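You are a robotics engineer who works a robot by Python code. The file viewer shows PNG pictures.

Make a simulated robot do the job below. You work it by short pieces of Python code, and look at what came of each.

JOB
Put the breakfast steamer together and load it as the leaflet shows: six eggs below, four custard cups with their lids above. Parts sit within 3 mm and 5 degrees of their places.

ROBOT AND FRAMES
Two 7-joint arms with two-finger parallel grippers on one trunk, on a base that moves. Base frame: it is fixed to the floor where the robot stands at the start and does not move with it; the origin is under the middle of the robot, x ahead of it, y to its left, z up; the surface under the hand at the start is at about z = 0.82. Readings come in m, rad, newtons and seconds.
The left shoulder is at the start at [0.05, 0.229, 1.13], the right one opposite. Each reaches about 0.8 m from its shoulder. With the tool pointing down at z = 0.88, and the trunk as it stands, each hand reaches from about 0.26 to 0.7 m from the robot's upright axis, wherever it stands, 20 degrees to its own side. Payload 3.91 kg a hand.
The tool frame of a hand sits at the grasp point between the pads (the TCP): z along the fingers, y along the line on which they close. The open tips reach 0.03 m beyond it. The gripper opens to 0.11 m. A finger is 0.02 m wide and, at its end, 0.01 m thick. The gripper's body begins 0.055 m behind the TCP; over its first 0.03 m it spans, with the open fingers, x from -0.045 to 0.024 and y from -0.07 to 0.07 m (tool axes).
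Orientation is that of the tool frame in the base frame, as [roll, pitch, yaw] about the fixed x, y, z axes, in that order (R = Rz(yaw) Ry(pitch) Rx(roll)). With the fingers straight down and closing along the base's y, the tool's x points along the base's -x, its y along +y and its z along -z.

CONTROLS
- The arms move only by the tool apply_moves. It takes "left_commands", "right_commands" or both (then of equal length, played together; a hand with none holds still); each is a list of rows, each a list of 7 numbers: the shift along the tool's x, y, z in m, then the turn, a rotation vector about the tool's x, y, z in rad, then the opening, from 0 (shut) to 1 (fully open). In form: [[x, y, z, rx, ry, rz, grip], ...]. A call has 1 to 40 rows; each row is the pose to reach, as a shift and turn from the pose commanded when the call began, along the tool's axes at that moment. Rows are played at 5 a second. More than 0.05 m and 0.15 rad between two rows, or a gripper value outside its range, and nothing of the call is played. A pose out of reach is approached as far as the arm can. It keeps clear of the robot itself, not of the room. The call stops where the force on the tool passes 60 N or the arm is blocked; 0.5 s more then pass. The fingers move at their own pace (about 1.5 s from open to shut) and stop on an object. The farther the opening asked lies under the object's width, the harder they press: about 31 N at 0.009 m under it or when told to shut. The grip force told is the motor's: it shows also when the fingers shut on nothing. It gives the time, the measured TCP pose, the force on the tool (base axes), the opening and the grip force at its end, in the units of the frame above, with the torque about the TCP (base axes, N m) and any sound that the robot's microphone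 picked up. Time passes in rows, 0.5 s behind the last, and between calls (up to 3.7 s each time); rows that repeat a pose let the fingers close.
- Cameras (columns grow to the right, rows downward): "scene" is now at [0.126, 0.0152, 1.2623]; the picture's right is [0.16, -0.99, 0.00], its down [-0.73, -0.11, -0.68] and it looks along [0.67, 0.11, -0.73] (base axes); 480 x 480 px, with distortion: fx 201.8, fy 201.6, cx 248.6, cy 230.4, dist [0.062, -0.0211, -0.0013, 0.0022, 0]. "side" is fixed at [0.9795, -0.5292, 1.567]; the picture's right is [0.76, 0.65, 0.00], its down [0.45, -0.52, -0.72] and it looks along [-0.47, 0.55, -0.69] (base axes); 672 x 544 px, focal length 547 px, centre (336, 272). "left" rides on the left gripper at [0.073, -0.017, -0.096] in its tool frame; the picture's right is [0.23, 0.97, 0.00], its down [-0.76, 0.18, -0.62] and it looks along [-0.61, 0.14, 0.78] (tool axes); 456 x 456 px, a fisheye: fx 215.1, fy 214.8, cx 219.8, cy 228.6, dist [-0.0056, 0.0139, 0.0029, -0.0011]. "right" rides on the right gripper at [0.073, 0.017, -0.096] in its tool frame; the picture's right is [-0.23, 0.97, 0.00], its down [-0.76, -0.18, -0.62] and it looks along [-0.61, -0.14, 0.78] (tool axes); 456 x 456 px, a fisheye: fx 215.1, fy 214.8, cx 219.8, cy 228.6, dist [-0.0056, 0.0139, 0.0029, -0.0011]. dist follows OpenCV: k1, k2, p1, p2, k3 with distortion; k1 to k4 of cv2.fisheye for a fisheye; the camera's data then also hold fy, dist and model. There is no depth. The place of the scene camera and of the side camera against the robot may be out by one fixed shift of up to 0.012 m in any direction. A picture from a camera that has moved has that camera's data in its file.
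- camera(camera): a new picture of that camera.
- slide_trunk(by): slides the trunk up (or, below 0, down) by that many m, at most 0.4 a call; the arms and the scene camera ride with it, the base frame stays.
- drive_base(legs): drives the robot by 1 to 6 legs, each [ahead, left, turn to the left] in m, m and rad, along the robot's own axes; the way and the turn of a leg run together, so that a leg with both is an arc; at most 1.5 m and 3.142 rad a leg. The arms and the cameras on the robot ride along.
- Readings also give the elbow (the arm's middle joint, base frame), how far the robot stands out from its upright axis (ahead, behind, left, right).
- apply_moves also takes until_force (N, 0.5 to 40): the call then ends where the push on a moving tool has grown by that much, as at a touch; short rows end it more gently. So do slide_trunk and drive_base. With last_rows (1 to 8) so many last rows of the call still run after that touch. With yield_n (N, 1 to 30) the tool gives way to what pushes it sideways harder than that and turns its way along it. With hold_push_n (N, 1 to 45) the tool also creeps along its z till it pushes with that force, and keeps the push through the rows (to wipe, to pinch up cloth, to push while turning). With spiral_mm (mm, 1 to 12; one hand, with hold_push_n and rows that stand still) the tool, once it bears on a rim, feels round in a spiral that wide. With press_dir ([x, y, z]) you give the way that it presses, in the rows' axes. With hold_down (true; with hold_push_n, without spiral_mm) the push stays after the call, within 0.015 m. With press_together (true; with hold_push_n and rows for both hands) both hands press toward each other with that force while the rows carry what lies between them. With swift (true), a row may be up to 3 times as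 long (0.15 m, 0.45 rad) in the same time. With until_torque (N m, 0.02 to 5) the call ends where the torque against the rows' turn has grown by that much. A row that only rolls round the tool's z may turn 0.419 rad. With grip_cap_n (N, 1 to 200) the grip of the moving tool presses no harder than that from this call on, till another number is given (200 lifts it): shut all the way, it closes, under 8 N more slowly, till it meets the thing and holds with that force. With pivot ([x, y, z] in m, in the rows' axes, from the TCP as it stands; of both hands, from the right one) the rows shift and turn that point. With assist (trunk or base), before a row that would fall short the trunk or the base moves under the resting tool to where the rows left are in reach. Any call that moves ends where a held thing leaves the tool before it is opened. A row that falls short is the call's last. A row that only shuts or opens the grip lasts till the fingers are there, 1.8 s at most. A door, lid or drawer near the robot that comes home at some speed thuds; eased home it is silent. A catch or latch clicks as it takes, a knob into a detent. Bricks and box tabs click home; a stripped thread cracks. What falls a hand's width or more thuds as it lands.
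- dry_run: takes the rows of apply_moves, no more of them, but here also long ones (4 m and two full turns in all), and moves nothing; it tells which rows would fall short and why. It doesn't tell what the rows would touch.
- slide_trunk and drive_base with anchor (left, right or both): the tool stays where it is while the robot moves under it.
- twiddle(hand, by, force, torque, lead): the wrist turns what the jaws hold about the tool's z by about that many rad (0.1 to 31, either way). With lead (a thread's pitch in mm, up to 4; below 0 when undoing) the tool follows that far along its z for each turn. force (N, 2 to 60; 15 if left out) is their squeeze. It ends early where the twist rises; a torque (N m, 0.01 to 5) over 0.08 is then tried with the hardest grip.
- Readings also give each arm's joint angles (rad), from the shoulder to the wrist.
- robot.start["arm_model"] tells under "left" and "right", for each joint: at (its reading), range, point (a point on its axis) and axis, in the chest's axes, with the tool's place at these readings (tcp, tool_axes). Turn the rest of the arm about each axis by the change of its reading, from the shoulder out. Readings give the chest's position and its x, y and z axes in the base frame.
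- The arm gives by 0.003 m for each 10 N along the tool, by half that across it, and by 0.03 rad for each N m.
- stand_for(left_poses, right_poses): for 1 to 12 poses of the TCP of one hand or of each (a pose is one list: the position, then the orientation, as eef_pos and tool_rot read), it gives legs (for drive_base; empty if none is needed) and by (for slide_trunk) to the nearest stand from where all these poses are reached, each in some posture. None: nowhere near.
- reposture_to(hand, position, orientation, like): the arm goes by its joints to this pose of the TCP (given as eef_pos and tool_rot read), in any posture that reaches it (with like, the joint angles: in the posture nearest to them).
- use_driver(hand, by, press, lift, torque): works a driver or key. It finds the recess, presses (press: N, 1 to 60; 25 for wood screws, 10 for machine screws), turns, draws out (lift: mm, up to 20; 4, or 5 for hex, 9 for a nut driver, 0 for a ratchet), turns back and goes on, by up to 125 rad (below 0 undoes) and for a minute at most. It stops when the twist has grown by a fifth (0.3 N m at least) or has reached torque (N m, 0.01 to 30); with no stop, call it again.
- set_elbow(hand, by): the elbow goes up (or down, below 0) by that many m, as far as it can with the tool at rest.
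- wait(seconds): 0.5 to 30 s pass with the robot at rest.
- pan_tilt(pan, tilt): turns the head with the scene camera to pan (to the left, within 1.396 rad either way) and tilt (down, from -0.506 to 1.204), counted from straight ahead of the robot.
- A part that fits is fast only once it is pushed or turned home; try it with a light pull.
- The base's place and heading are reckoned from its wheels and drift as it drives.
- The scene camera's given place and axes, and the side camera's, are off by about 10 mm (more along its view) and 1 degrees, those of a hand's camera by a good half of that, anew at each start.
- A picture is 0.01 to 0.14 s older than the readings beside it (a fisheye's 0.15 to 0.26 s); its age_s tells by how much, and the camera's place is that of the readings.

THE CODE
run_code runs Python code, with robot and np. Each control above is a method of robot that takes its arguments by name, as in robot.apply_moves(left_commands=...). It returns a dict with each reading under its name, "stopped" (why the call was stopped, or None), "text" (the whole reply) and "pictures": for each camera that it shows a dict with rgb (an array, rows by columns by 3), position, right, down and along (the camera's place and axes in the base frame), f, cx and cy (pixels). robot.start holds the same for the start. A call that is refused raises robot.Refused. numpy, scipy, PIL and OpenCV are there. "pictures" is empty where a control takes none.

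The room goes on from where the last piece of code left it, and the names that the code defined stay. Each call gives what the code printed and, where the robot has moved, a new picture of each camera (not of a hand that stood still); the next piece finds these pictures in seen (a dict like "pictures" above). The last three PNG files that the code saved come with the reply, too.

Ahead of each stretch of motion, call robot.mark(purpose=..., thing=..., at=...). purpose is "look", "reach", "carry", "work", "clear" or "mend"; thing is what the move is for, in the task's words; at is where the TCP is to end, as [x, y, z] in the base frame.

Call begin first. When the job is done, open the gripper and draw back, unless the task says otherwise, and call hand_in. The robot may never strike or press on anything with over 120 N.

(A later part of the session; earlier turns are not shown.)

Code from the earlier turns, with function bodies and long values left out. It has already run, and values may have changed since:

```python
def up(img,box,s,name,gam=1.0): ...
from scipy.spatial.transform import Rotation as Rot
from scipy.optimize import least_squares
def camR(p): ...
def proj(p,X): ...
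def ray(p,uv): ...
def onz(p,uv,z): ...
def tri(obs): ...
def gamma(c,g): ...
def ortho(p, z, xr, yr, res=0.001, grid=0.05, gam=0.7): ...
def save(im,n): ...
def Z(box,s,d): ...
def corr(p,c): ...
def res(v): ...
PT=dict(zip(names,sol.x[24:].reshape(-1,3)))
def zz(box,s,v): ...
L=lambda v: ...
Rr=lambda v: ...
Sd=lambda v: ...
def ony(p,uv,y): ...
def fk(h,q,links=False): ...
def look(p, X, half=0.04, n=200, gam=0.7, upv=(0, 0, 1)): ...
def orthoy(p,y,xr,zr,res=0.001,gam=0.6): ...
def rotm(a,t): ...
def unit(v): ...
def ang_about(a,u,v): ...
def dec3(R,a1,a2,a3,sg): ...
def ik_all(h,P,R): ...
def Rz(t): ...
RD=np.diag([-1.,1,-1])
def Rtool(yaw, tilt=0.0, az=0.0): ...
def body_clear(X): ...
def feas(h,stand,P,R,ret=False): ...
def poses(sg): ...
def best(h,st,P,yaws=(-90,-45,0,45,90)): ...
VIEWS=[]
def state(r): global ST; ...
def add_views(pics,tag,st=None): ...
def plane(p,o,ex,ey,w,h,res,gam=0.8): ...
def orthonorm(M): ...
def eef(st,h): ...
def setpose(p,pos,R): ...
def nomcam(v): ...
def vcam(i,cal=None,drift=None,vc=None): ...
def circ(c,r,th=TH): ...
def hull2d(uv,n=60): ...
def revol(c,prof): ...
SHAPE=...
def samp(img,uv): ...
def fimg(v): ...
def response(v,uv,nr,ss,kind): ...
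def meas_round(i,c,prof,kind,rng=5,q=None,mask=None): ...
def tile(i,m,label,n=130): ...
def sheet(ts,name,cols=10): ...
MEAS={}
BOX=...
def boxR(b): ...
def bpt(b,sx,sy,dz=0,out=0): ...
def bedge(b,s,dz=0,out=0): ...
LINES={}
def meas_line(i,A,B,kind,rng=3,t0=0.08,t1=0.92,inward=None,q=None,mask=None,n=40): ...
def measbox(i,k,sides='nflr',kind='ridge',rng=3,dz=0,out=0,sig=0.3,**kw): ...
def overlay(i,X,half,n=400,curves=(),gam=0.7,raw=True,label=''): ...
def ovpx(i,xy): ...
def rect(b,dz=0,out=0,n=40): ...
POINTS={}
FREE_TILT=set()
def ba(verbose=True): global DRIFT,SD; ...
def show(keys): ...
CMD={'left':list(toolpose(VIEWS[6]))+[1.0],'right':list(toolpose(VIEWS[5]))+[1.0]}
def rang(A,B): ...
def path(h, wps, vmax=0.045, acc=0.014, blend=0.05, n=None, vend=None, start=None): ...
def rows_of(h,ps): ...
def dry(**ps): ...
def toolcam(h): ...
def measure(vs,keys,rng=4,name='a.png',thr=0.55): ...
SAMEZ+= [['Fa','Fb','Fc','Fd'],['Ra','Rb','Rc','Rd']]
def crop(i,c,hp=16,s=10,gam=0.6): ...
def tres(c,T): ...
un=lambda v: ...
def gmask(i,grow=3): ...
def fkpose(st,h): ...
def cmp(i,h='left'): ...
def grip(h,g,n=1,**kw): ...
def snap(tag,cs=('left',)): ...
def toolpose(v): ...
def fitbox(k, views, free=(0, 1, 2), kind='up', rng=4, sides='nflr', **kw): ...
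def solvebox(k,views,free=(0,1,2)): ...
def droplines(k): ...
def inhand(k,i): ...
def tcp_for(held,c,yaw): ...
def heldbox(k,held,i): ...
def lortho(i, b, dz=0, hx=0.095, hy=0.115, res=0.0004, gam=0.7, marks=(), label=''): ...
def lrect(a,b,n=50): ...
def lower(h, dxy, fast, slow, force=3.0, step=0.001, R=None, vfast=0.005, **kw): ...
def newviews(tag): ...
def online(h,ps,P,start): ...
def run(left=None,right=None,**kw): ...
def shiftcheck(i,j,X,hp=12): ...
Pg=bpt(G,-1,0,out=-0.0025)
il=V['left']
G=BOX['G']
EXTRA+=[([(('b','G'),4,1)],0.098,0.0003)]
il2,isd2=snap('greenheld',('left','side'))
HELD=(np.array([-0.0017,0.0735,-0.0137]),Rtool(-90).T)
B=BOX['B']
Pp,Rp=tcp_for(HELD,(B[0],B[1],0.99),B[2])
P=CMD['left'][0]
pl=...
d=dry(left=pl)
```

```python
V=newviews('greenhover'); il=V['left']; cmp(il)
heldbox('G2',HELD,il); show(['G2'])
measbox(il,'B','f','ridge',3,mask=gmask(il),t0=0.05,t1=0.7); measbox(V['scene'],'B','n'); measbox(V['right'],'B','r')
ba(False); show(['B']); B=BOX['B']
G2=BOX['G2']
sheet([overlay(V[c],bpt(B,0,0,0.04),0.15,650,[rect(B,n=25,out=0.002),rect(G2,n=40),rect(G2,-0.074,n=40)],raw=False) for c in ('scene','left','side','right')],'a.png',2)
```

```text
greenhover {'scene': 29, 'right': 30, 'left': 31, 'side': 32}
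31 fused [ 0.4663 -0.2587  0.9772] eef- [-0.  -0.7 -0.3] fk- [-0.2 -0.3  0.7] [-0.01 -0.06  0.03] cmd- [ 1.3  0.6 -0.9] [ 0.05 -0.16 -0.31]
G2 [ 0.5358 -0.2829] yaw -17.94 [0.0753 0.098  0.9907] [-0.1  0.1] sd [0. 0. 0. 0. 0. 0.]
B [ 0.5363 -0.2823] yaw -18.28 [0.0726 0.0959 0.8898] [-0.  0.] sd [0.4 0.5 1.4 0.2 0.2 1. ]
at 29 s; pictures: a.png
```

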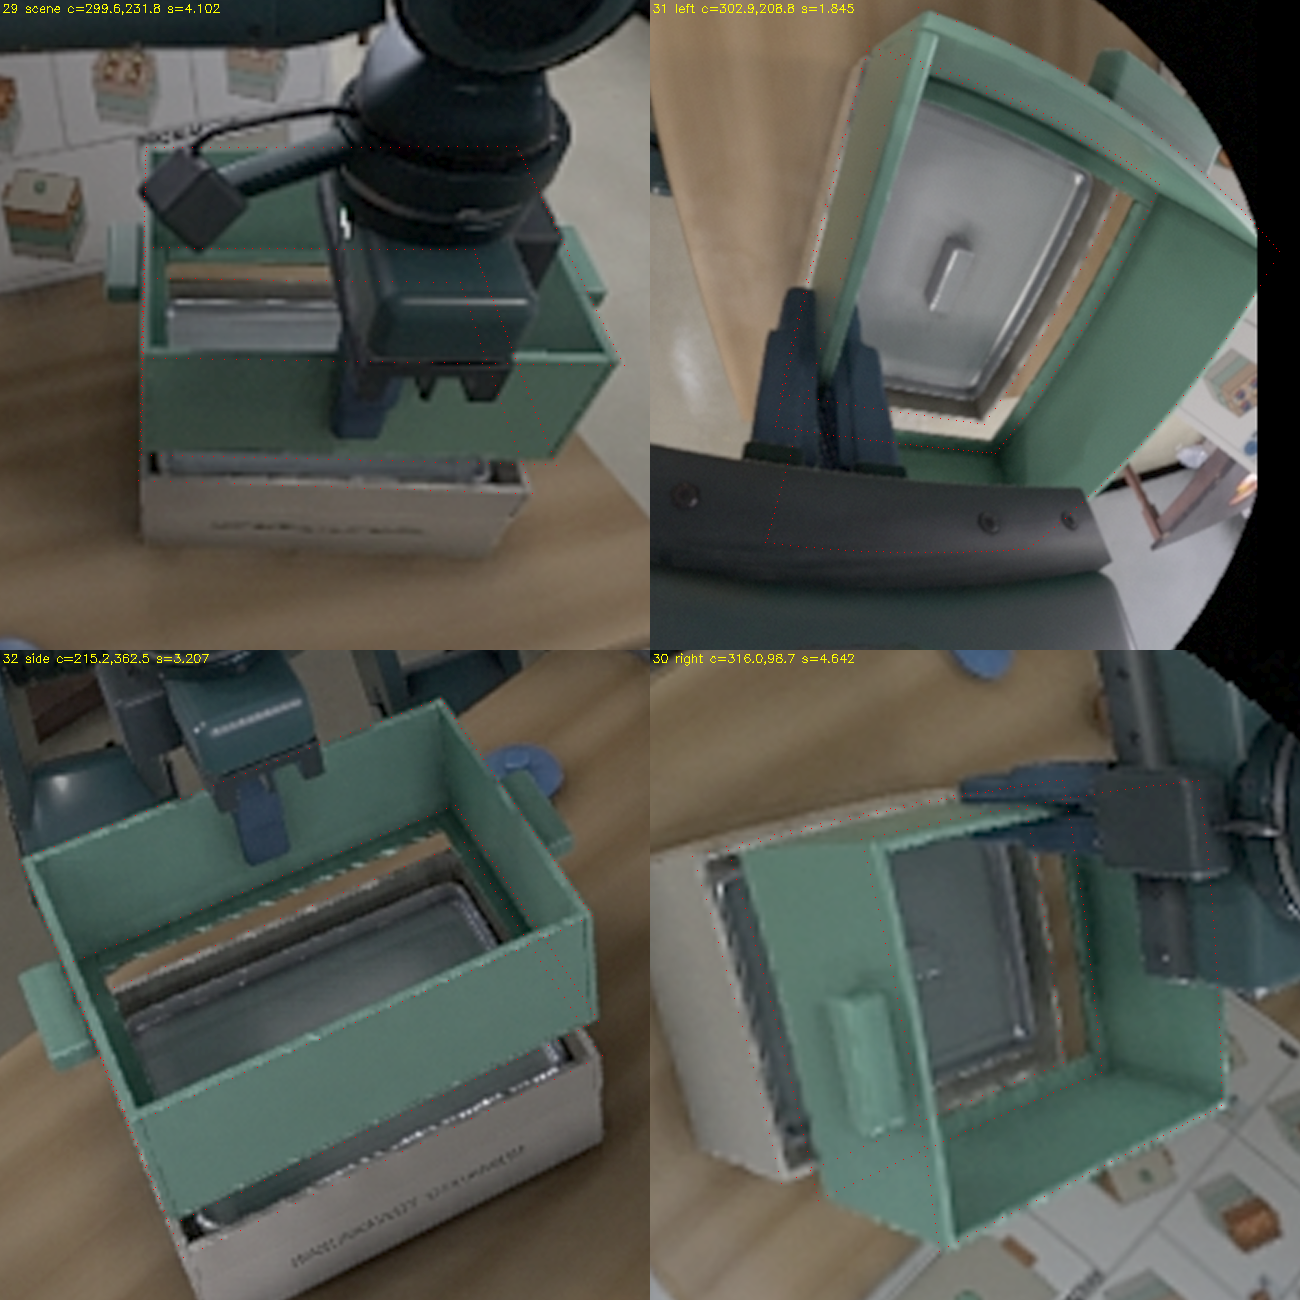

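```python
FREE_TILT.add('G2')
measbox(V['side'],'G2','lr','edge',1.2); measbox(V['side'],'G2','n','edge',1.2); measbox(V['side'],'G2','f','edge',1.5,dz=-0.074)
measbox(V['scene'],'G2','n','edge',1.2,dz=-0.074); measbox(V['right'],'G2','f','edge',1.5); measbox(V['right'],'G2','r','edge',1.5,dz=-0.074)
measbox(il,'G2','f','edge',3,mask=gmask(il)); measbox(il,'G2','l','edge',3,mask=gmask(il),t0=0.02,t1=0.28)
solvebox('G2',list(V.values()),(0,1,2,5,6,7)); solvebox('G2',list(V.values()),(0,1,2,5))
inhand('G2',il); droplines('G2')
sheet([lortho(V[c],B,0.1005,marks=[lrect(0.075,0.098)]) for c in ('scene','left','side','right')],'a.png',2)
```

```text
G2 [ 0.5357 -0.2824] yaw -17.81 [0.0753 0.098  0.9918] [-0.9  0. ] res [-0.   0.2 -0.1  0.4  0.9  0.1 -0.  -0.5  0.3  1.1 -1.3 -0.7 -1.4 -1.   0.4 -0.3 -0.   0.1] [(32, 'l'), (32, 'r'), (32, 'n'), (32, 'f'), (29, 'n'), (30, 'f'), (30, 'r'), (31, 'f'), (31, 'l')]
G2 [ 0.5357 -0.2824] yaw -17.81 [0.0753 0.098  0.9918] [-0.9  0. ] res [-0.   0.2 -0.1  0.4  0.9  0.1 -0.  -0.5  0.2  1.1 -1.3 -0.7 -1.4 -1.   0.4 -0.3 -0.   0.1] [(32, 'l'), (32, 'r'), (32, 'n'), (32, 'f'), (29, 'n'), (30, 'f'), (30, 'r'), (31, 'f'), (31, 'l')]
in hand [-0.0012  0.0733 -0.0148] [-0.14 -0.81 -0.13]
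at 29 s; pictures: a.png
```

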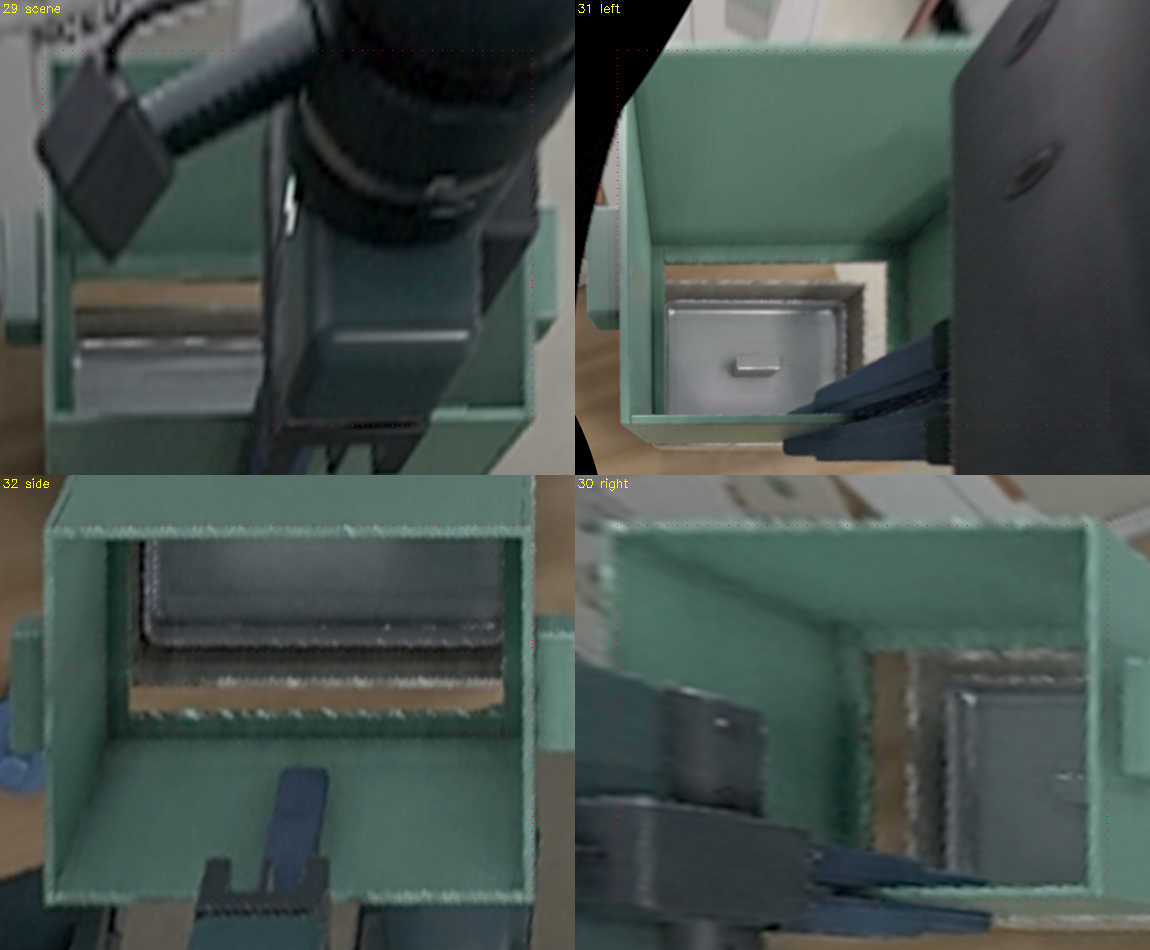

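```python
def correction(held,i,c,yaw):
    # shift and rotation to command so that the held thing goes to c, yaw, level
    P,R=toolpose(VIEWS[i]); Pt,Rt=tcp_for(held,c,yaw); return Pt-P,Rt@R.T@CMD['left'][1]
d,Rn=correction(HELD,il,(B[0],B[1],0.9907),B[2]); print(d)
robot.mark(purpose='carry',thing='green tier',at=[0.4675,-0.258,0.949])
r=lower('left',d[:2],0.013,0.021,force=5.0,step=0.0013,R=Rn)
```

```text
[ 0.0007  0.0011 -0.0002]
t 31.4 left 19 rows at [ 0.468  -0.2562  0.9569] err mm [-0.3  0.8  0. ] deg [ 0.47 -0.1  -0.02] F [0.6, 1.4, -0.9] T [0.08, 0.06, -0.03] w 0.0035 30.8 q [1.545, 0.152, -1.484, 1.752, 1.56, -1.667, 0.15] elb [0.585, 0.0159, 1.1222] chest 1.1272
STOPPED stopped in row 12 (left hand): the force on the tool changed by as much as was asked; the commanded pose now lies on the row's line, as far along as the tool got
at 31 s; pictures: scene, left, side
```

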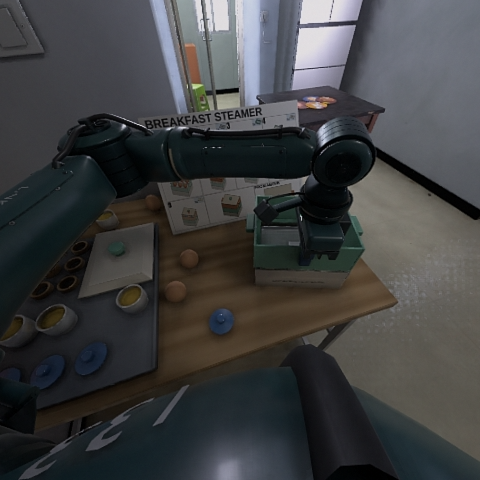

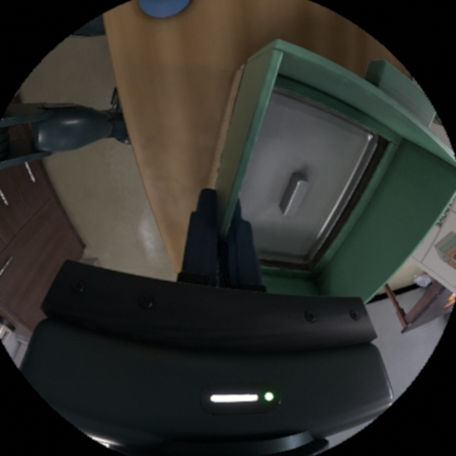

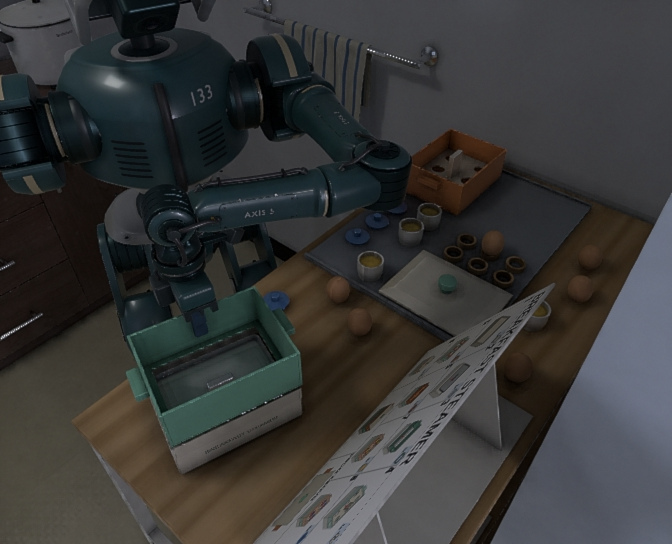

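```python
V=newviews('greentouch'); il=V['left']; cmp(il)
heldbox('G2',HELD,il); show(['G2','B'])
print([shiftcheck(11,V['side'],bpt(B,1,s,-0.06)) for s in(-1,1)])
def loc(b,X): return Rz(-b[2])@(np.asarray(X)-[b[0],b[1],b[5]])
print('offset in base frame mm',loc(B,bpt(BOX['G2'],0,0))*1e3)
G2=BOX['G2']
sheet([overlay(V[c],bpt(B,0,0,0.02),0.14,650,[rect(B,n=25,out=0.002),rect(G2,n=40),rect(G2,-0.073,n=40)],raw=False) for c in ('scene','left','side','right')],'a.png',2)
```

```text
greentouch {'scene': 33, 'right': 34, 'left': 35, 'side': 36}
35 fused [ 0.4677 -0.256   0.957 ] eef- [ 0.3 -0.2 -0.1] fk- [-0.5 -0.9 -0.5] [ 0.01 -0.03  0.12] cmd- [ 0.6 -1.  -0.1] [-0.45  0.09 -0.04]
G2 [ 0.5368 -0.2811] yaw -18.55 [0.0753 0.098  0.9708] [ 0.5 -0.1] sd [0. 0. 0. 0. 0. 0.]
B [ 0.5363 -0.2823] yaw -18.28 [0.0726 0.0959 0.8898] [-0.  0.] sd [0.4 0.5 1.4 0.2 0.2 1. ]
[(array([-0.02, -0.05], dtype=float32), 1.0), (array([-0.06,  0.02], dtype=float32), 1.0)]
offset in base frame mm [ 0.1308  1.2682 81.003 ]
at 31 s; pictures: a.png
```

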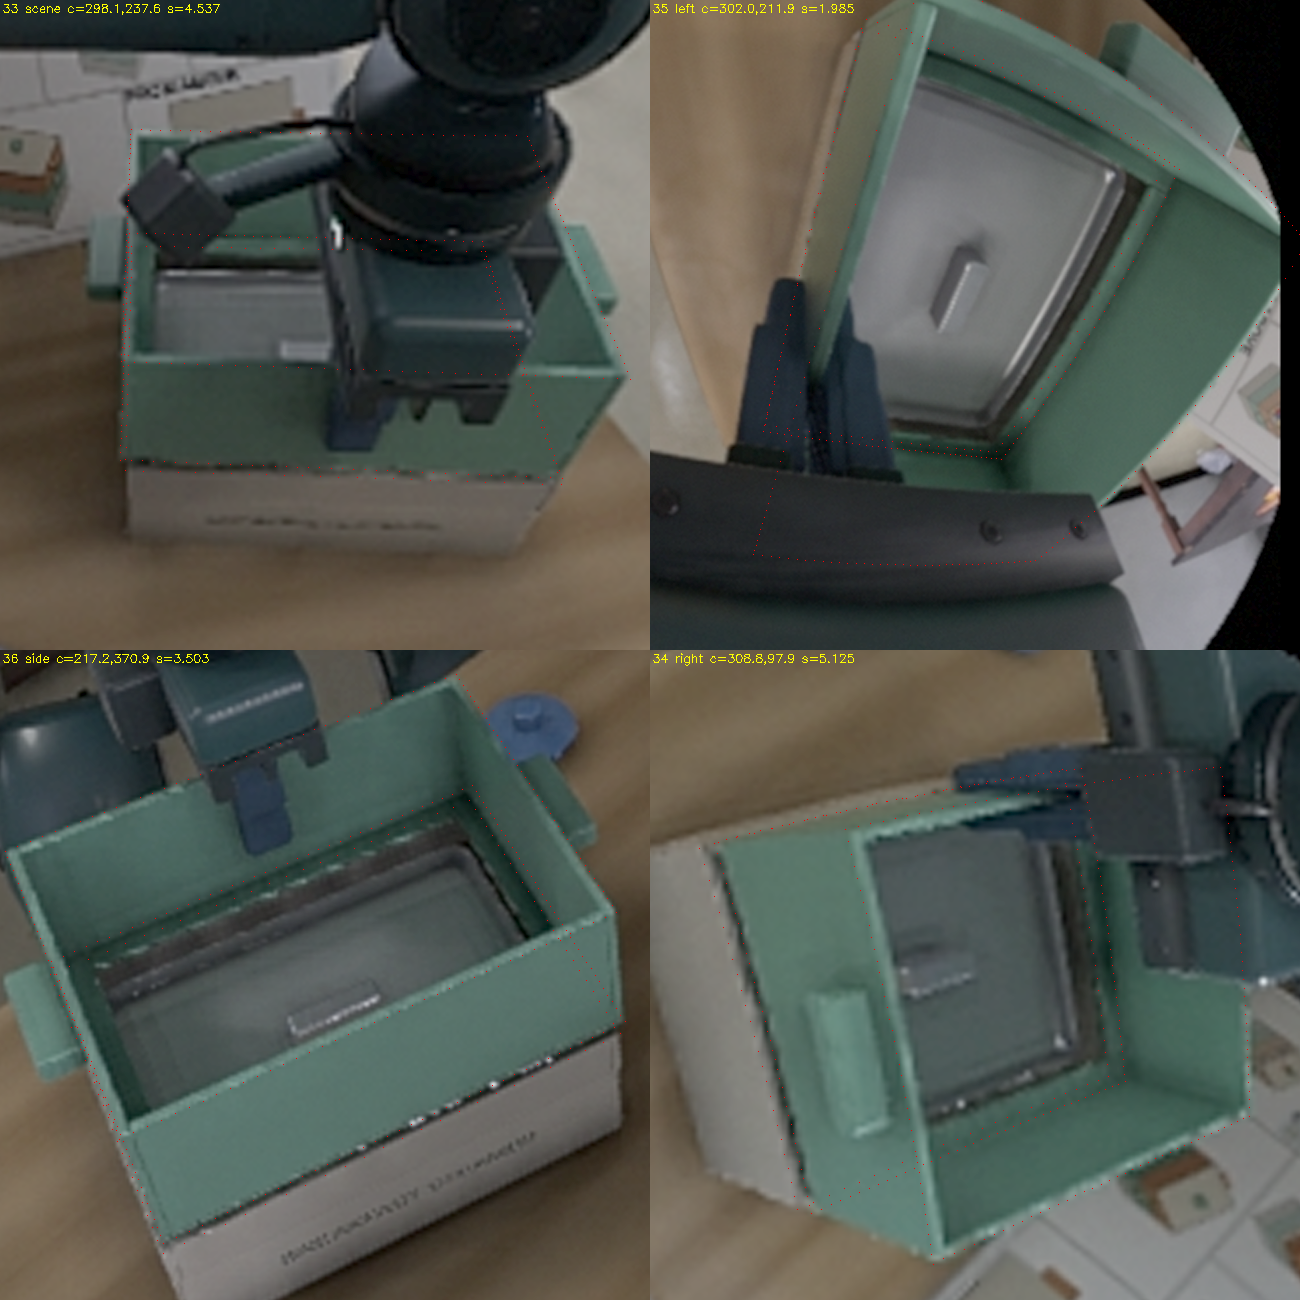

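```python
P,R,g=CMD['left']; d=Rz(B[2])@[0,-0.0014,0]; R2=Rz(np.radians(0.15))@R
ps=[(P+d+[0,0,0.0004],R2,g),(P+d,R2,g)]+[(P+d-[0,0,0.0012*k],R2,g) for k in range(1,11)]
robot.mark(purpose='carry',thing='green tier',at=[0.4672,-0.2578,0.949])
r=run(left=ps,until_force=5.0)
```

```text
t 34.1 left 12 rows at [ 0.469  -0.2597  0.9503] err mm [ 1.1 -1.4  0. ] deg [-0.13 -0.08 -0.05] F [-0.3, -1.0, 0.8] T [0.09, 0.08, -0.04] w 0.0035 30.9 q [1.532, 0.152, -1.491, 1.754, 1.543, -1.653, 0.15] elb [0.5841, 0.0187, 1.1179] chest 1.1272
STOPPED stopped in row 11 (left hand): the force on the tool changed by as much as was asked; the commanded pose now lies on the row's line, as far along as the tool got
at 34 s; pictures: scene, left, side
```

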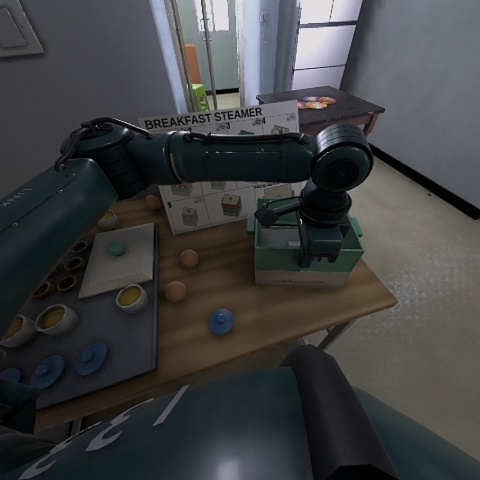

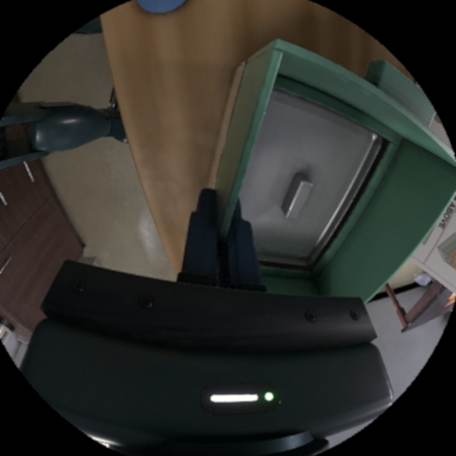

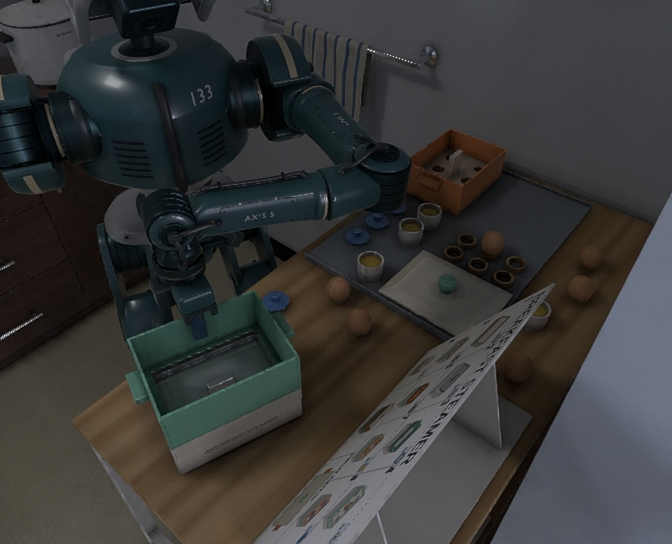

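```python
V=newviews('greenseated'); il=V['left']; cmp(il)
heldbox('G2',HELD,il); show(['G2','B'])
print([shiftcheck(11,V['side'],bpt(B,1,s,-0.06),8) for s in(-1,1)])
print('offset in base frame mm',loc(B,bpt(BOX['G2'],0,0))*1e3)
G2=BOX['G2']
sheet([overlay(V[c],bpt(B,0,0,0.02),0.14,650,[rect(G2,n=20)],raw=False) for c in ('scene','left','side','right')],'a.png',2)
```

```text
greenseated {'scene': 37, 'right': 38, 'left': 39, 'side': 40}
39 fused [ 0.4678 -0.2585  0.9507] eef- [ 1.2 -1.2 -0.4] fk- [-1.4  0.1 -0.5] [0.06 0.02 0.01] cmd- [ 0.1  0.2 -0.4] [0.07 0.1  0.05]
G2 [ 0.5369 -0.2834] yaw -18.49 [0.0753 0.098  0.9647] [ 0.1 -0.3] sd [0. 0. 0. 0. 0. 0.]
B [ 0.5363 -0.2823] yaw -18.28 [0.0726 0.0959 0.8898] [-0.  0.] sd [0.4 0.5 1.4 0.2 0.2 1. ]
[(array([-0.27, -0.08], dtype=float32), 1.0), (array([-0.09, -0.08], dtype=float32), 1.0)]
offset in base frame mm [ 0.9728 -0.892  74.8827]
at 34 s; pictures: a.png
```

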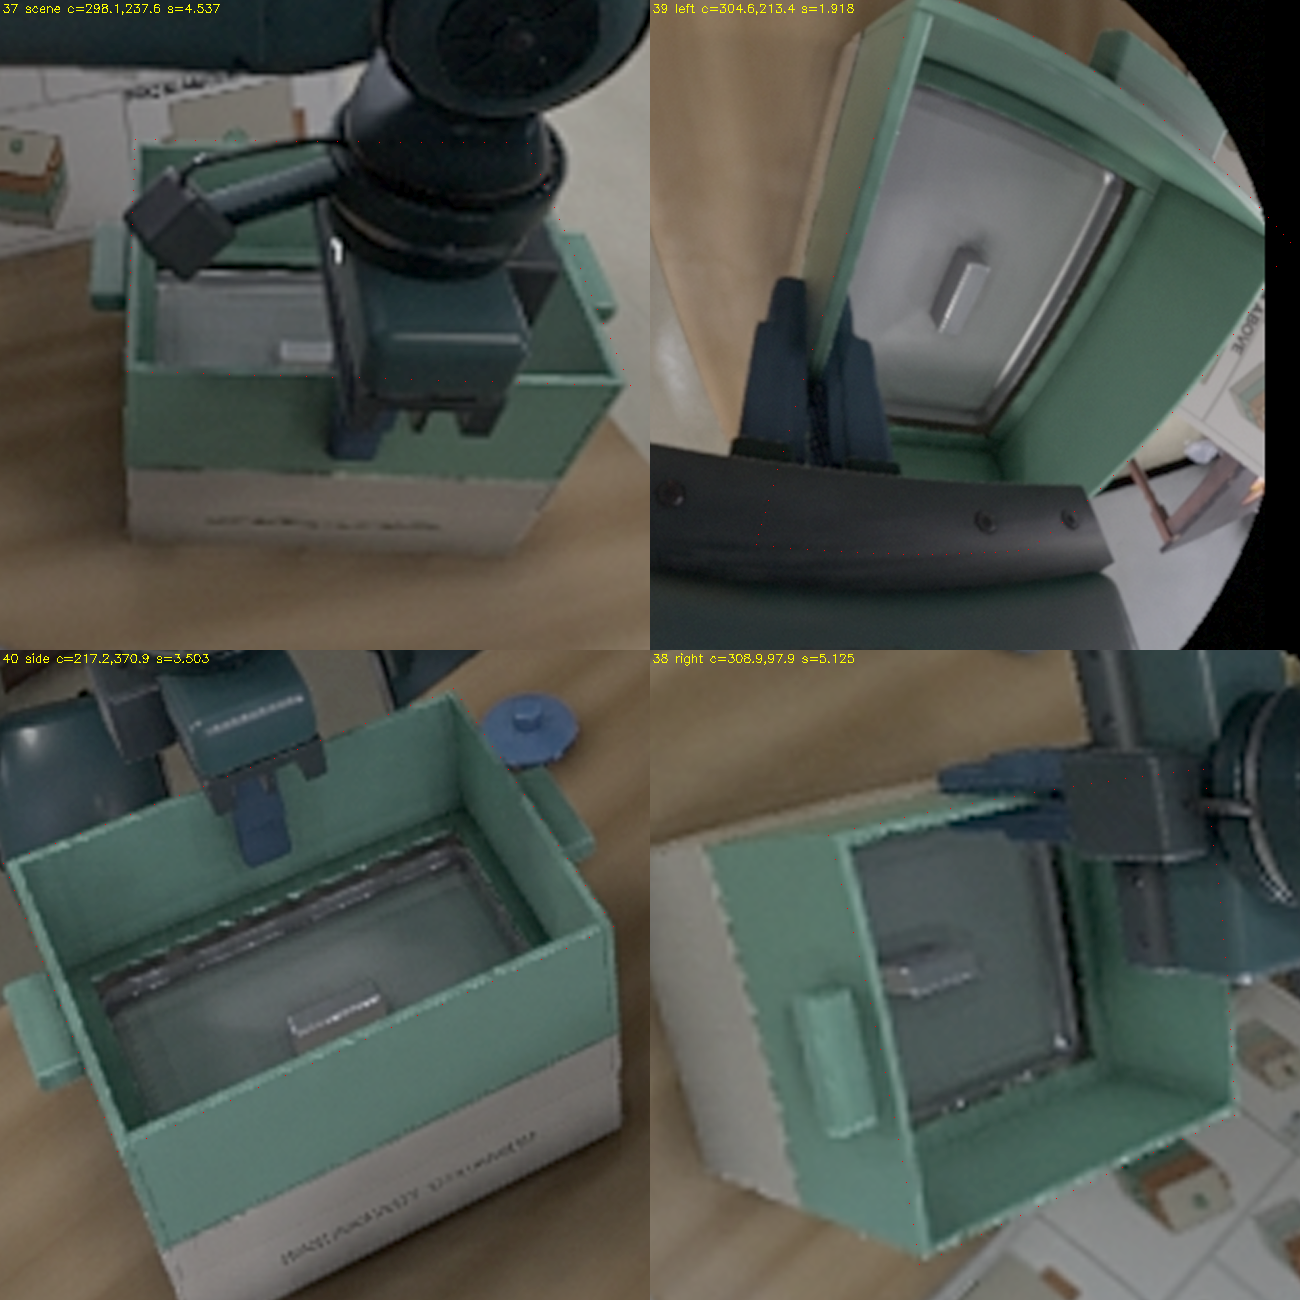

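```python
show(['Ra','Rb','Rc','Rd','O'])
Pf=np.mean([PT[k] for k in ('Ra','Rb','Rc','Rd')],0); Pg=np.array([Pf[0],Pf[1],0.913]); Rg=Rtool(-88.8); print(Pg)
P=CMD['left'][0]
st=(P,CMD['left'][1],0.3)
pl=path('left',[((P[0],P[1],1.03),),((0.56,0.1,1.03),Rtool(-98),0.35),((Pg[0],Pg[1],0.99),Rg),(Pg,)],blend=[0.025,0.2,0.035],start=st)
d=dry(left=pl); print(np.array([p[0] for p in pl])[[0,1,2,3,-6,-5,-4,-3,-2,-1]])
if 'every row' in d['text']:
    robot.mark(purpose='clear',thing='green tier',at=[float(P[0]),float(P[1]),1.03])
    r=grip('left',0.3)
    robot.mark(purpose='reach',thing='egg rack',at=Pg.tolist())
    r=run(left=pl)
```

```text
Ra [0.4727 0.4743 0.9125] sd [0.8 0.7 1.1]
Rb [0.4841 0.4742 0.9126] sd [0.9 0.7 1.2]
Rc [0.484  0.4354 0.9123] sd [0.8 0.8 1.2]
Rd [0.4729 0.435  0.9125] sd [0.8 0.8 1.2]
O [0.4781 0.4526] yaw 1.00 [0.0752 0.098  0.908 ] [ 0. -0.] sd [0.8 1.6 4.1 0.4 0.4 1.1]
[0.4784 0.4547 0.913 ]
dry {'left': 23} every row is in reach
[[ 0.4679 -0.2583  0.9583]
 [ 0.4679 -0.2583  0.9791]
 [ 0.4682 -0.2573  1.0129]
 [ 0.4772 -0.2222  1.03  ]
 [ 0.4976  0.3716  0.9994]
 [ 0.4879  0.4135  0.9943]
 [ 0.4797  0.4494  0.9746]
 [ 0.4784  0.4547  0.9418]
 [ 0.4784  0.4547  0.921 ]
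 [ 0.4784  0.4547  0.913 ]]
t 34.8 left 1 rows at [ 0.469  -0.2597  0.9502] err mm [ 1.1 -1.4 -0.1] deg [-0.09  0.02 -0.05] F [-0.1, 0.6, 0.4] T [-0.02, 0.01, 0.01] w 0.0326 0.1 q [1.532, 0.152, -1.491, 1.754, 1.543, -1.653, 0.15] elb [0.5841, 0.0187, 1.1179] chest 1.1272
['left_mean force: [0.21, -0.26, -0.03]']
t 39.8 left 23 rows at [0.4775 0.4544 0.9128] err mm [-0.9 -0.3 -0.2] deg [-0.11 -0.03  0.07] F [-0.3, -0.1, -0.3] T [0.0, -0.02, 0.01] w 0.0376 0.0 q [1.593, 2.456, -1.644, 1.939, 1.536, -1.522, -1.62] elb [0.1791, 0.4138, 1.1165] chest 1.1236
at 40 s; pictures: scene, left, side
```

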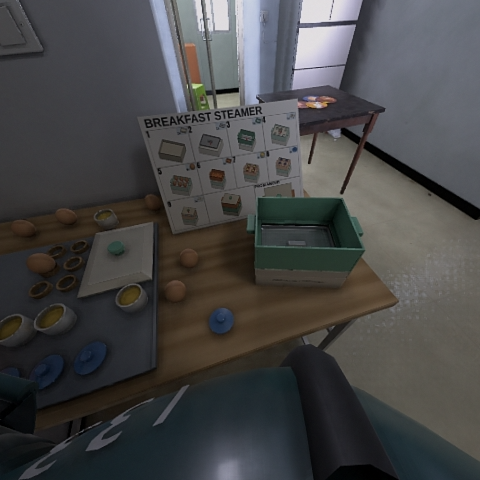

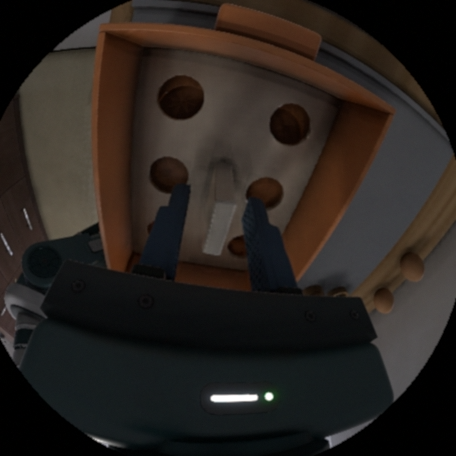

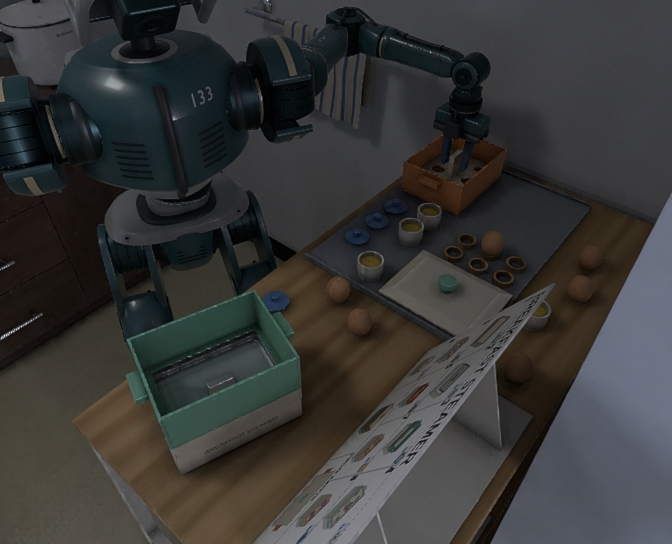

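```python
V=newviews('rackgrasp'); il=V['left']; cmp(il)
Ob=BOX['O'].copy(); Ob[1]=0.4547
SHAPE['H']=([(0.015,0)],'edge')
HK=[]
for a,sx in (('n',-1),('f',1)):
    for b,sy in (('l',1),('m',0),('r',-1)):
        k='H'+a+b; HK.append(k); PT[k]=bpt(Ob,0,0)+Rz(Ob[2])@[0.038*sx,0.059*sy,0]; PT[k][2]=0.855
measure([il,10,25],HK,5,'b.png',0.45)
measure([il],['E4','E5'],3,'c.png',0.5)
sheet([lortho(il,Ob,0,0.1,0.12,0.0004,0.55,marks=[lrect(0.075,0.098)]),lortho(il,Ob,-0.053,0.1,0.12,0.0004,0.55,marks=[lrect(0.0715,0.094)]+[circ([0.038*sx,0.059*sy,0],0.015) for sx in(-1,1) for sy in(-1,0,1)])],'a.png',2)
```

```text
rackgrasp {'scene': 41, 'right': 42, 'left': 43, 'side': 44}
43 fused [0.4771 0.4549 0.9125] eef- [ 0.4 -0.5  0.3] fk- [ 0.1  0.5 -0.9] [0.04 0.01 0.02] cmd- [ 1.3 -0.1  0.5] [ 0.19  0.01 -0.06]
at 40 s; pictures: b.png, c.png, a.png
```

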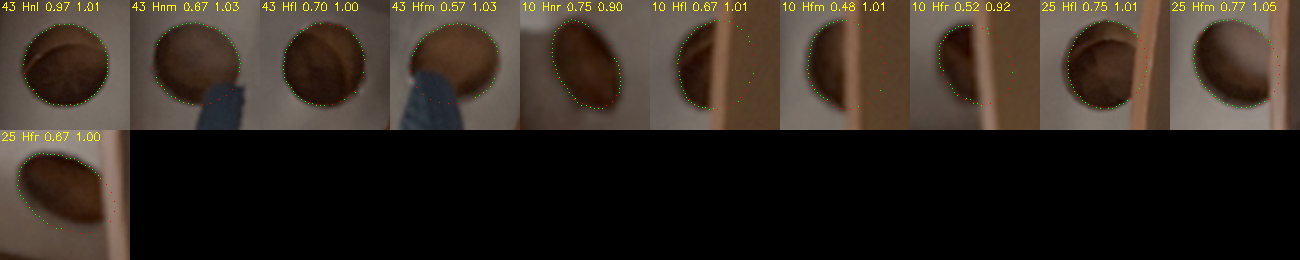

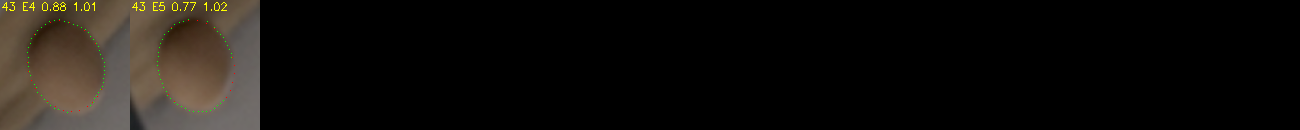

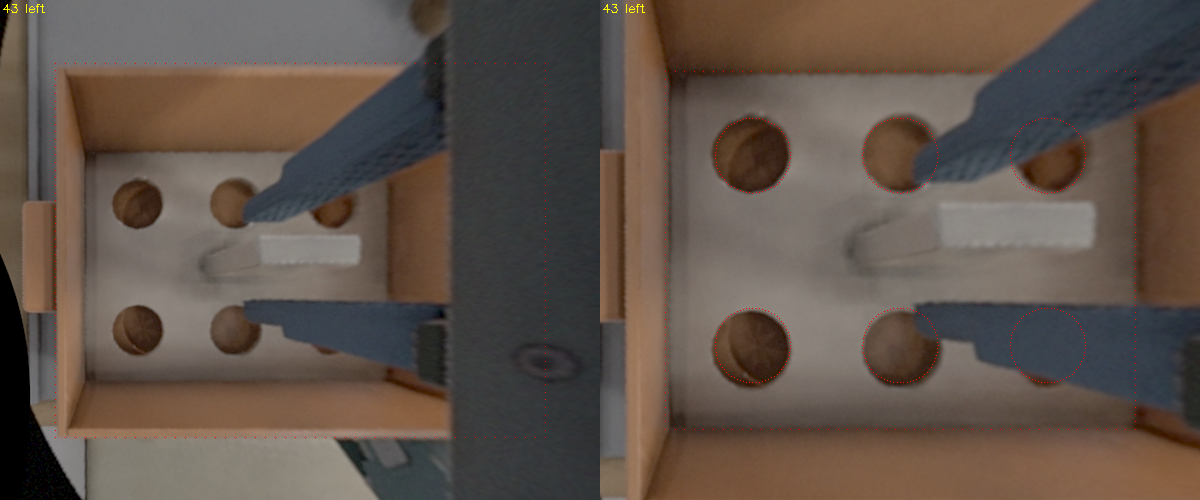

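```python
for k in [(10,'Hnr'),(10,'Hfr'),(25,'Hfr'),(10,'Hfm')]: MEAS.pop(k,None)
SAMEZ.append(['Hnl','Hnm','Hfl','Hfm'])
BOX['O']=Ob.copy()
measbox(il,'O','nf','edge',4,mask=gmask(il)); measbox(il,'O','l','edge',3,mask=gmask(il),t0=0.02,t1=0.28)
ba(); show(['O','G','B','Hnl','Hnm','Hfl','Hfm','Ra','Rb','Rc','Rd','E4','E5'])
Ob=BOX['O']
print([loc(Ob,PT[k])*1e3 for k in ['Hnl','Hnm','Hfl','Hfm','Ra','Rb','Rc','Rd']])
P,R=toolpose(VIEWS[il]); print(P,loc(Ob,P)*1e3,np.degrees(Rot.from_matrix(R@RD).as_rotvec()))
sheet([overlay(il,bpt(Ob,0,0),0.12,700,[rect(Ob)],gam=0.55)],'a.png',1)
```

```text
scene [-0.0032 -0.0066  0.003  -0.0055 -0.0218  0.0035] [0.0008 0.001  0.001  0.0017 0.0013 0.001 ]
side [ 0.0007  0.0027  0.0057  0.0035 -0.0013 -0.0106] [0.0021 0.0017 0.0016 0.0014 0.0019 0.0013]
left [ 0.0008 -0.0025  0.0007 -0.0056  0.0066  0.0117] [0.0003 0.0007 0.0009 0.0013 0.0011 0.0009]
right [-0.0003  0.0003 -0.0067  0.0032  0.0007 -0.001 ] [0.0008 0.0011 0.0011 0.0019 0.0017 0.0013]
drift [ 0.0003  0.0008 -0.0051] res {0: (0.4, 3.0), 1: (0.2, 1.7), 2: (0.2, 1.9), 3: (0.4, 3.8), 4: (0.2, 0.7), 5: (0.2, 1.0), 6: (0.3, 0.7), 8: (0.2, 1.0), 9: (0.2, 0.7), 10: (0.3, 2.2), 12: (0.1, 0.4), 15: (0.1, 0.1), 16: (0.1, 0.1), 18: (0.1, 0.2), 19: (0.2, 0.3), 20: (0.1, 0.3), 21: (1.0, 1.5), 25: (0.2, 1.0), 29: (0.3, 0.5), 30: (0.0, 0.1), 31: (1.0, 1.5), 43: (0.5, 1.8)}
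O [0.4778 0.4544] yaw 1.01 [0.0751 0.098  0.9077] [-0. -0.] sd [0.4 0.7 2.4 0.2 0.4 1.1]
G [0.6711 0.4585] yaw 1.17 [0.0753 0.098  0.9078] [ 0. -0.] sd [0.4 0.6 2.  0.2 0.3 1.1]
B [ 0.5363 -0.2823] yaw -18.27 [0.0726 0.0959 0.8897] [-0.  0.] sd [0.4 0.5 1.4 0.2 0.2 1. ]
Hnl [0.4377 0.5141 0.8555] sd [0.6 0.5 1.2]
Hnm [0.4387 0.4534 0.8555] sd [0.6 0.7 1.4]
Hfl [0.516  0.5154 0.8548] sd [0.4 0.5 1.1]
Hfm [0.5169 0.4553 0.8563] sd [0.4 0.6 1.2]
Ra [0.4728 0.4742 0.9125] sd [0.8 0.6 1.1]
Rb [0.4843 0.4741 0.9126] sd [0.8 0.7 1.2]
Rc [0.4841 0.4353 0.9124] sd [0.8 0.8 1.1]
Rd [0.4731 0.435  0.9125] sd [0.8 0.8 1.1]
E4 [0.8305 0.4019 0.8471] sd [0.6 0.7 1.1]
E5 [0.8526 0.3033 0.8473] sd [0.7 0.8 1.2]
[array([-39.039 ,  60.4115, -52.1553]), array([-39.1462,  -0.2478, -52.1553]), array([ 39.3016,  60.3198, -52.9411]), array([ 39.0467,   0.2504, -51.3692]), array([-4.6625, 19.9274,  4.8208]), array([ 6.7864, 19.5952,  4.9223]), array([  5.9928, -19.1772,   4.6728]), array([ -5.0893, -19.327 ,   4.7973])]
[0.4771 0.4549 0.9125] [-0.6948  0.496   4.7912] [ -0.1421  -0.1527 -88.7407]
at 40 s; pictures: a.png
```

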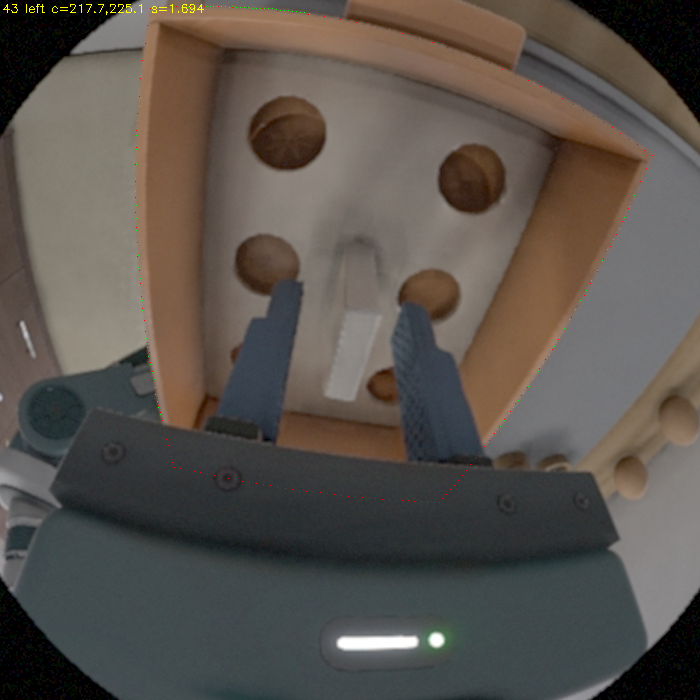

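```python
robot.mark(purpose='reach',thing='egg rack',at=Pg.tolist())
r=grip('left',0.0)
il2,=snap('rackheld')
def rackpose(i,guess,keys=('Hnl','Hnm','Hfl','Hfm'),free=(0,1,2),name='b.png',rng=5,thr=0.45):
    # rack pose [cx,cy,yaw,..z] from its holes in one or more views
    b=guess.copy(); obs=[]; ts=[]
    for j in (i if isinstance(i,list) else [i]):
        for k in keys:
            m=meas_round(j,hole(b,k),*SHAPE['H'],rng=rng,mask=gmask(j))
            if m and m['inl']>thr: obs.append((vcam(j),k,m)); ts.append(tile(j,m,'%d %s %.2f %.2f'%(j,k,m['inl'],m['scale'])))
    sheet(ts,name); free=list(free)
    def f(x):
        c=b.copy(); c[free]=x; return np.r_[np.concatenate([(proj(q,hole(c,k))-m['uv'])*m['inl'] for q,k,m in obs]),(x-b[free])/0.02]
    s=least_squares(f,b[free],x_scale=1e-3,loss='soft_l1',f_scale=0.4); b[free]=s.x; print('rack',b[:2],'yaw %.2f'%np.degrees(b[2]),b[5],s.fun.round(1)); return b
def hole(b,k): return np.array([b[0],b[1],b[5]])+boxR(b)@[0.039*(1 if k[1]=='f' else -1),0.060*{'l':1,'m':0,'r':-1}[k[2]],0]
g0=Ob.copy(); g0[5]=0.8555; g0[3:5]=0.07,0.093
BOX['R']=rackpose(il2,g0,('Hnl','Hfl','Hnm','Hfm'),(0,1,2,5)); HELD=inhand('R',il2)
GS=BOX['G2'].copy(); GS[6:]=0; GS[5]=0.9643; GS[2]=np.radians(-18.4); BOX['GS']=GS
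for i in (41,42,44):
    pass
measbox(44,'GS','nlr','edge',1.2); measbox(42,'GS','fl','edge',1.2); measbox(41,'GS','fr','edge',1.2)
solvebox('GS',[41,42,44],(0,1,2)); GS=BOX['GS']
sheet([overlay(i,bpt(GS,0,0),0.14,430,[rect(GS,n=20)]) for i in (41,42,44)],'a.png',3)
```

```text
t 40.8 left 1 rows at [0.4775 0.4543 0.9128] err mm [-0.9 -0.4 -0.2] deg [-0.11 -0.03  0.07] F [-0.4, -0.4, 1.1] T [-0.03, -0.02, 0.02] w 0.0116 31.0 q [1.595, 2.456, -1.644, 1.939, 1.536, -1.522, -1.618] elb [0.1791, 0.4138, 1.1165] chest 1.1236
['left_mean force: [0.19, 0.17, 0.0]']
view 45 left rackheld
rack [0.4776 0.4547] yaw 1.09 0.8566302761459705 [-0.1 -0.   0.2  0.2  0.1  0.  -0.2 -0.3 -0.   0.   0.1  0.1]
in hand [0.0001 0.0003 0.0559] [0.04 0.17 0.2 ]
GS [ 0.5367 -0.2826] yaw -18.60 [0.0753 0.098  0.9643] [0. 0.] res [ 0.4  0.3  0.4  0.4 -0.1  0.1 -0.1 -0.1 -0.6 -0.8 -0.7 -1.5 -0.2 -0.5] [(44, 'n'), (44, 'l'), (44, 'r'), (42, 'f'), (42, 'l'), (41, 'f'), (41, 'r')]
at 41 s; pictures: scene, left, side, b.png, a.png
```

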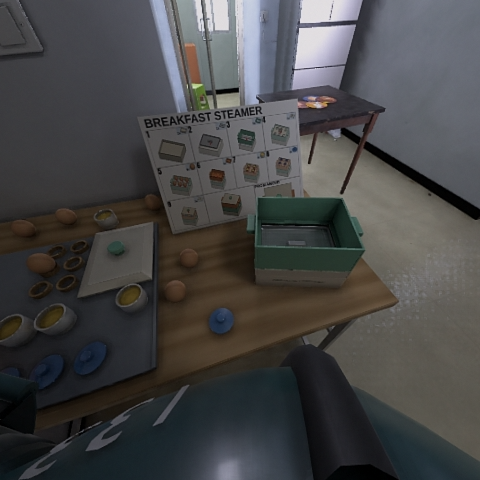

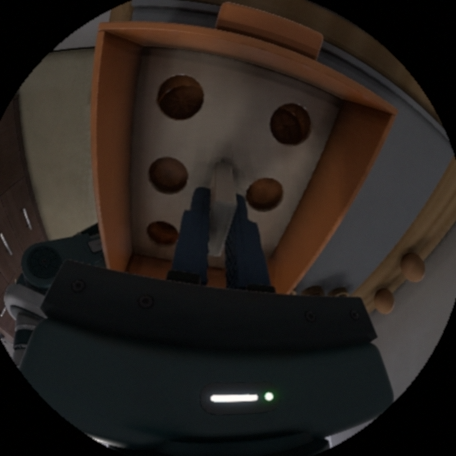

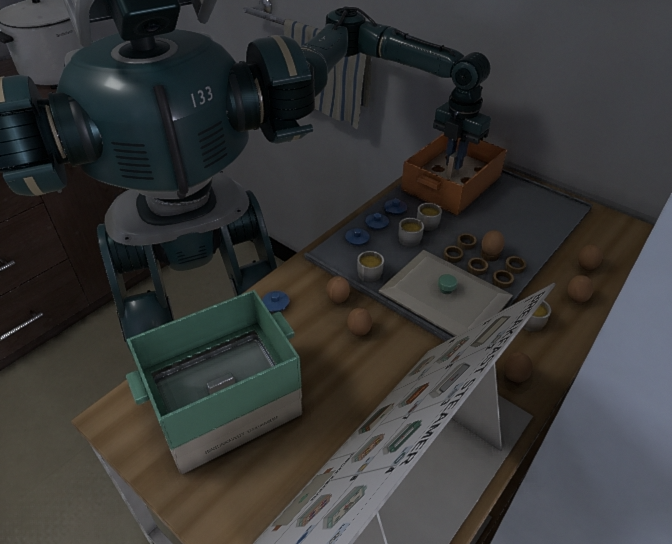

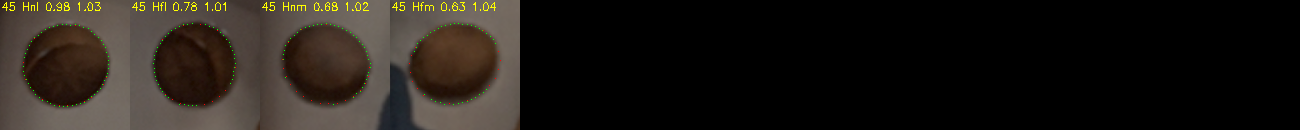

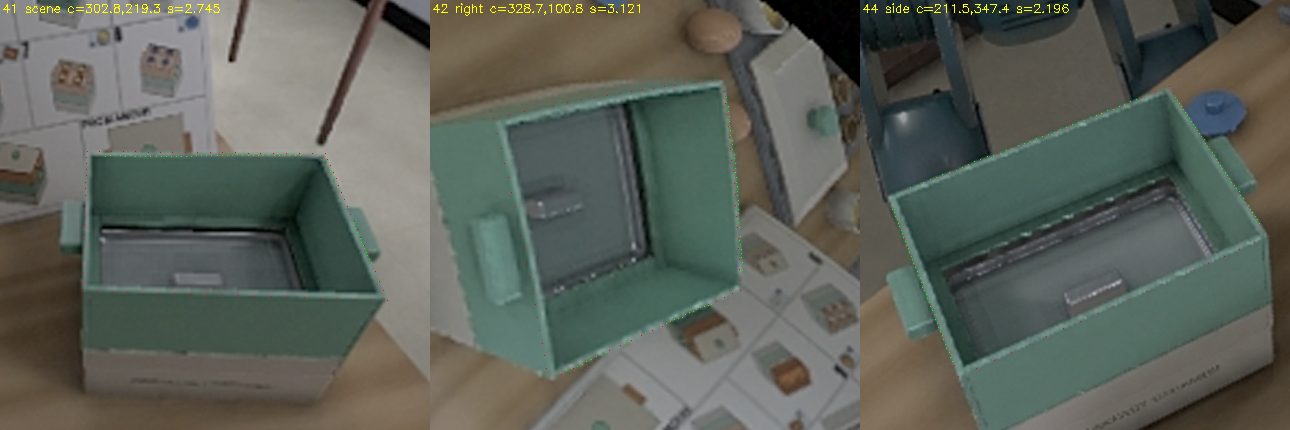

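```python
HELD=(np.array([0.0,0.0002,0.056]),Rot.from_rotvec([0,0,np.radians(-0.1)]).as_matrix()@Rtool(-90).T)
GS[:3]=0.5367,-0.2828,np.radians(-18.5)
Pp,Rp=tcp_for(HELD,(GS[0],GS[1],0.9643+0.028),GS[2]); P=CMD['left'][0]
pl=path('left',[((P[0],P[1],1.045),),((0.585,0.1,1.06),Rtool(-98)),((Pp[0],Pp[1],1.075),Rp),(Pp,)],blend=[0.035,0.2,0.025],vmax=0.042,acc=0.008)
print(Pp); d=dry(left=pl); print(np.array([p[0] for p in pl])[[0,1,2,3,4,5,6,-6,-5,-4,-3,-2,-1]])
if 'every row' in d['text']:
    robot.mark(purpose='carry',thing='egg rack',at=[float(Pp[0]),float(Pp[1]),0.965])
    r=run(left=pl)
```

```text
[ 0.5365 -0.2827  1.0483]
dry {'left': 26} every row is in reach
[[ 0.4784  0.4547  0.9183]
 [ 0.4784  0.4547  0.9316]
 [ 0.4784  0.4547  0.9528]
 [ 0.4784  0.4547  0.982 ]
 [ 0.4787  0.4538  1.0191]
 [ 0.4875  0.4246  1.0445]
 [ 0.4995  0.3847  1.048 ]
 [ 0.548  -0.1924  1.0715]
 [ 0.5433 -0.2293  1.0729]
 [ 0.5396 -0.2582  1.0732]
 [ 0.5372 -0.2774  1.0655]
 [ 0.5365 -0.2826  1.0536]
 [ 0.5365 -0.2827  1.0483]]
t 46.3 left 26 rows at [ 0.5355 -0.2814  1.0477] err mm [-1.   1.3 -0.6] deg [-0.26 -0.25  0.16] F [-0.2, -0.1, -1.2] T [0.02, 0.02, 0.01] w 0.0116 31.4 q [1.766, 0.126, -1.468, 1.435, 1.744, -1.719, -0.117] elb [0.5761, 0.0096, 1.1856] chest 1.1271
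at 46 s; pictures: scene, left, side
```

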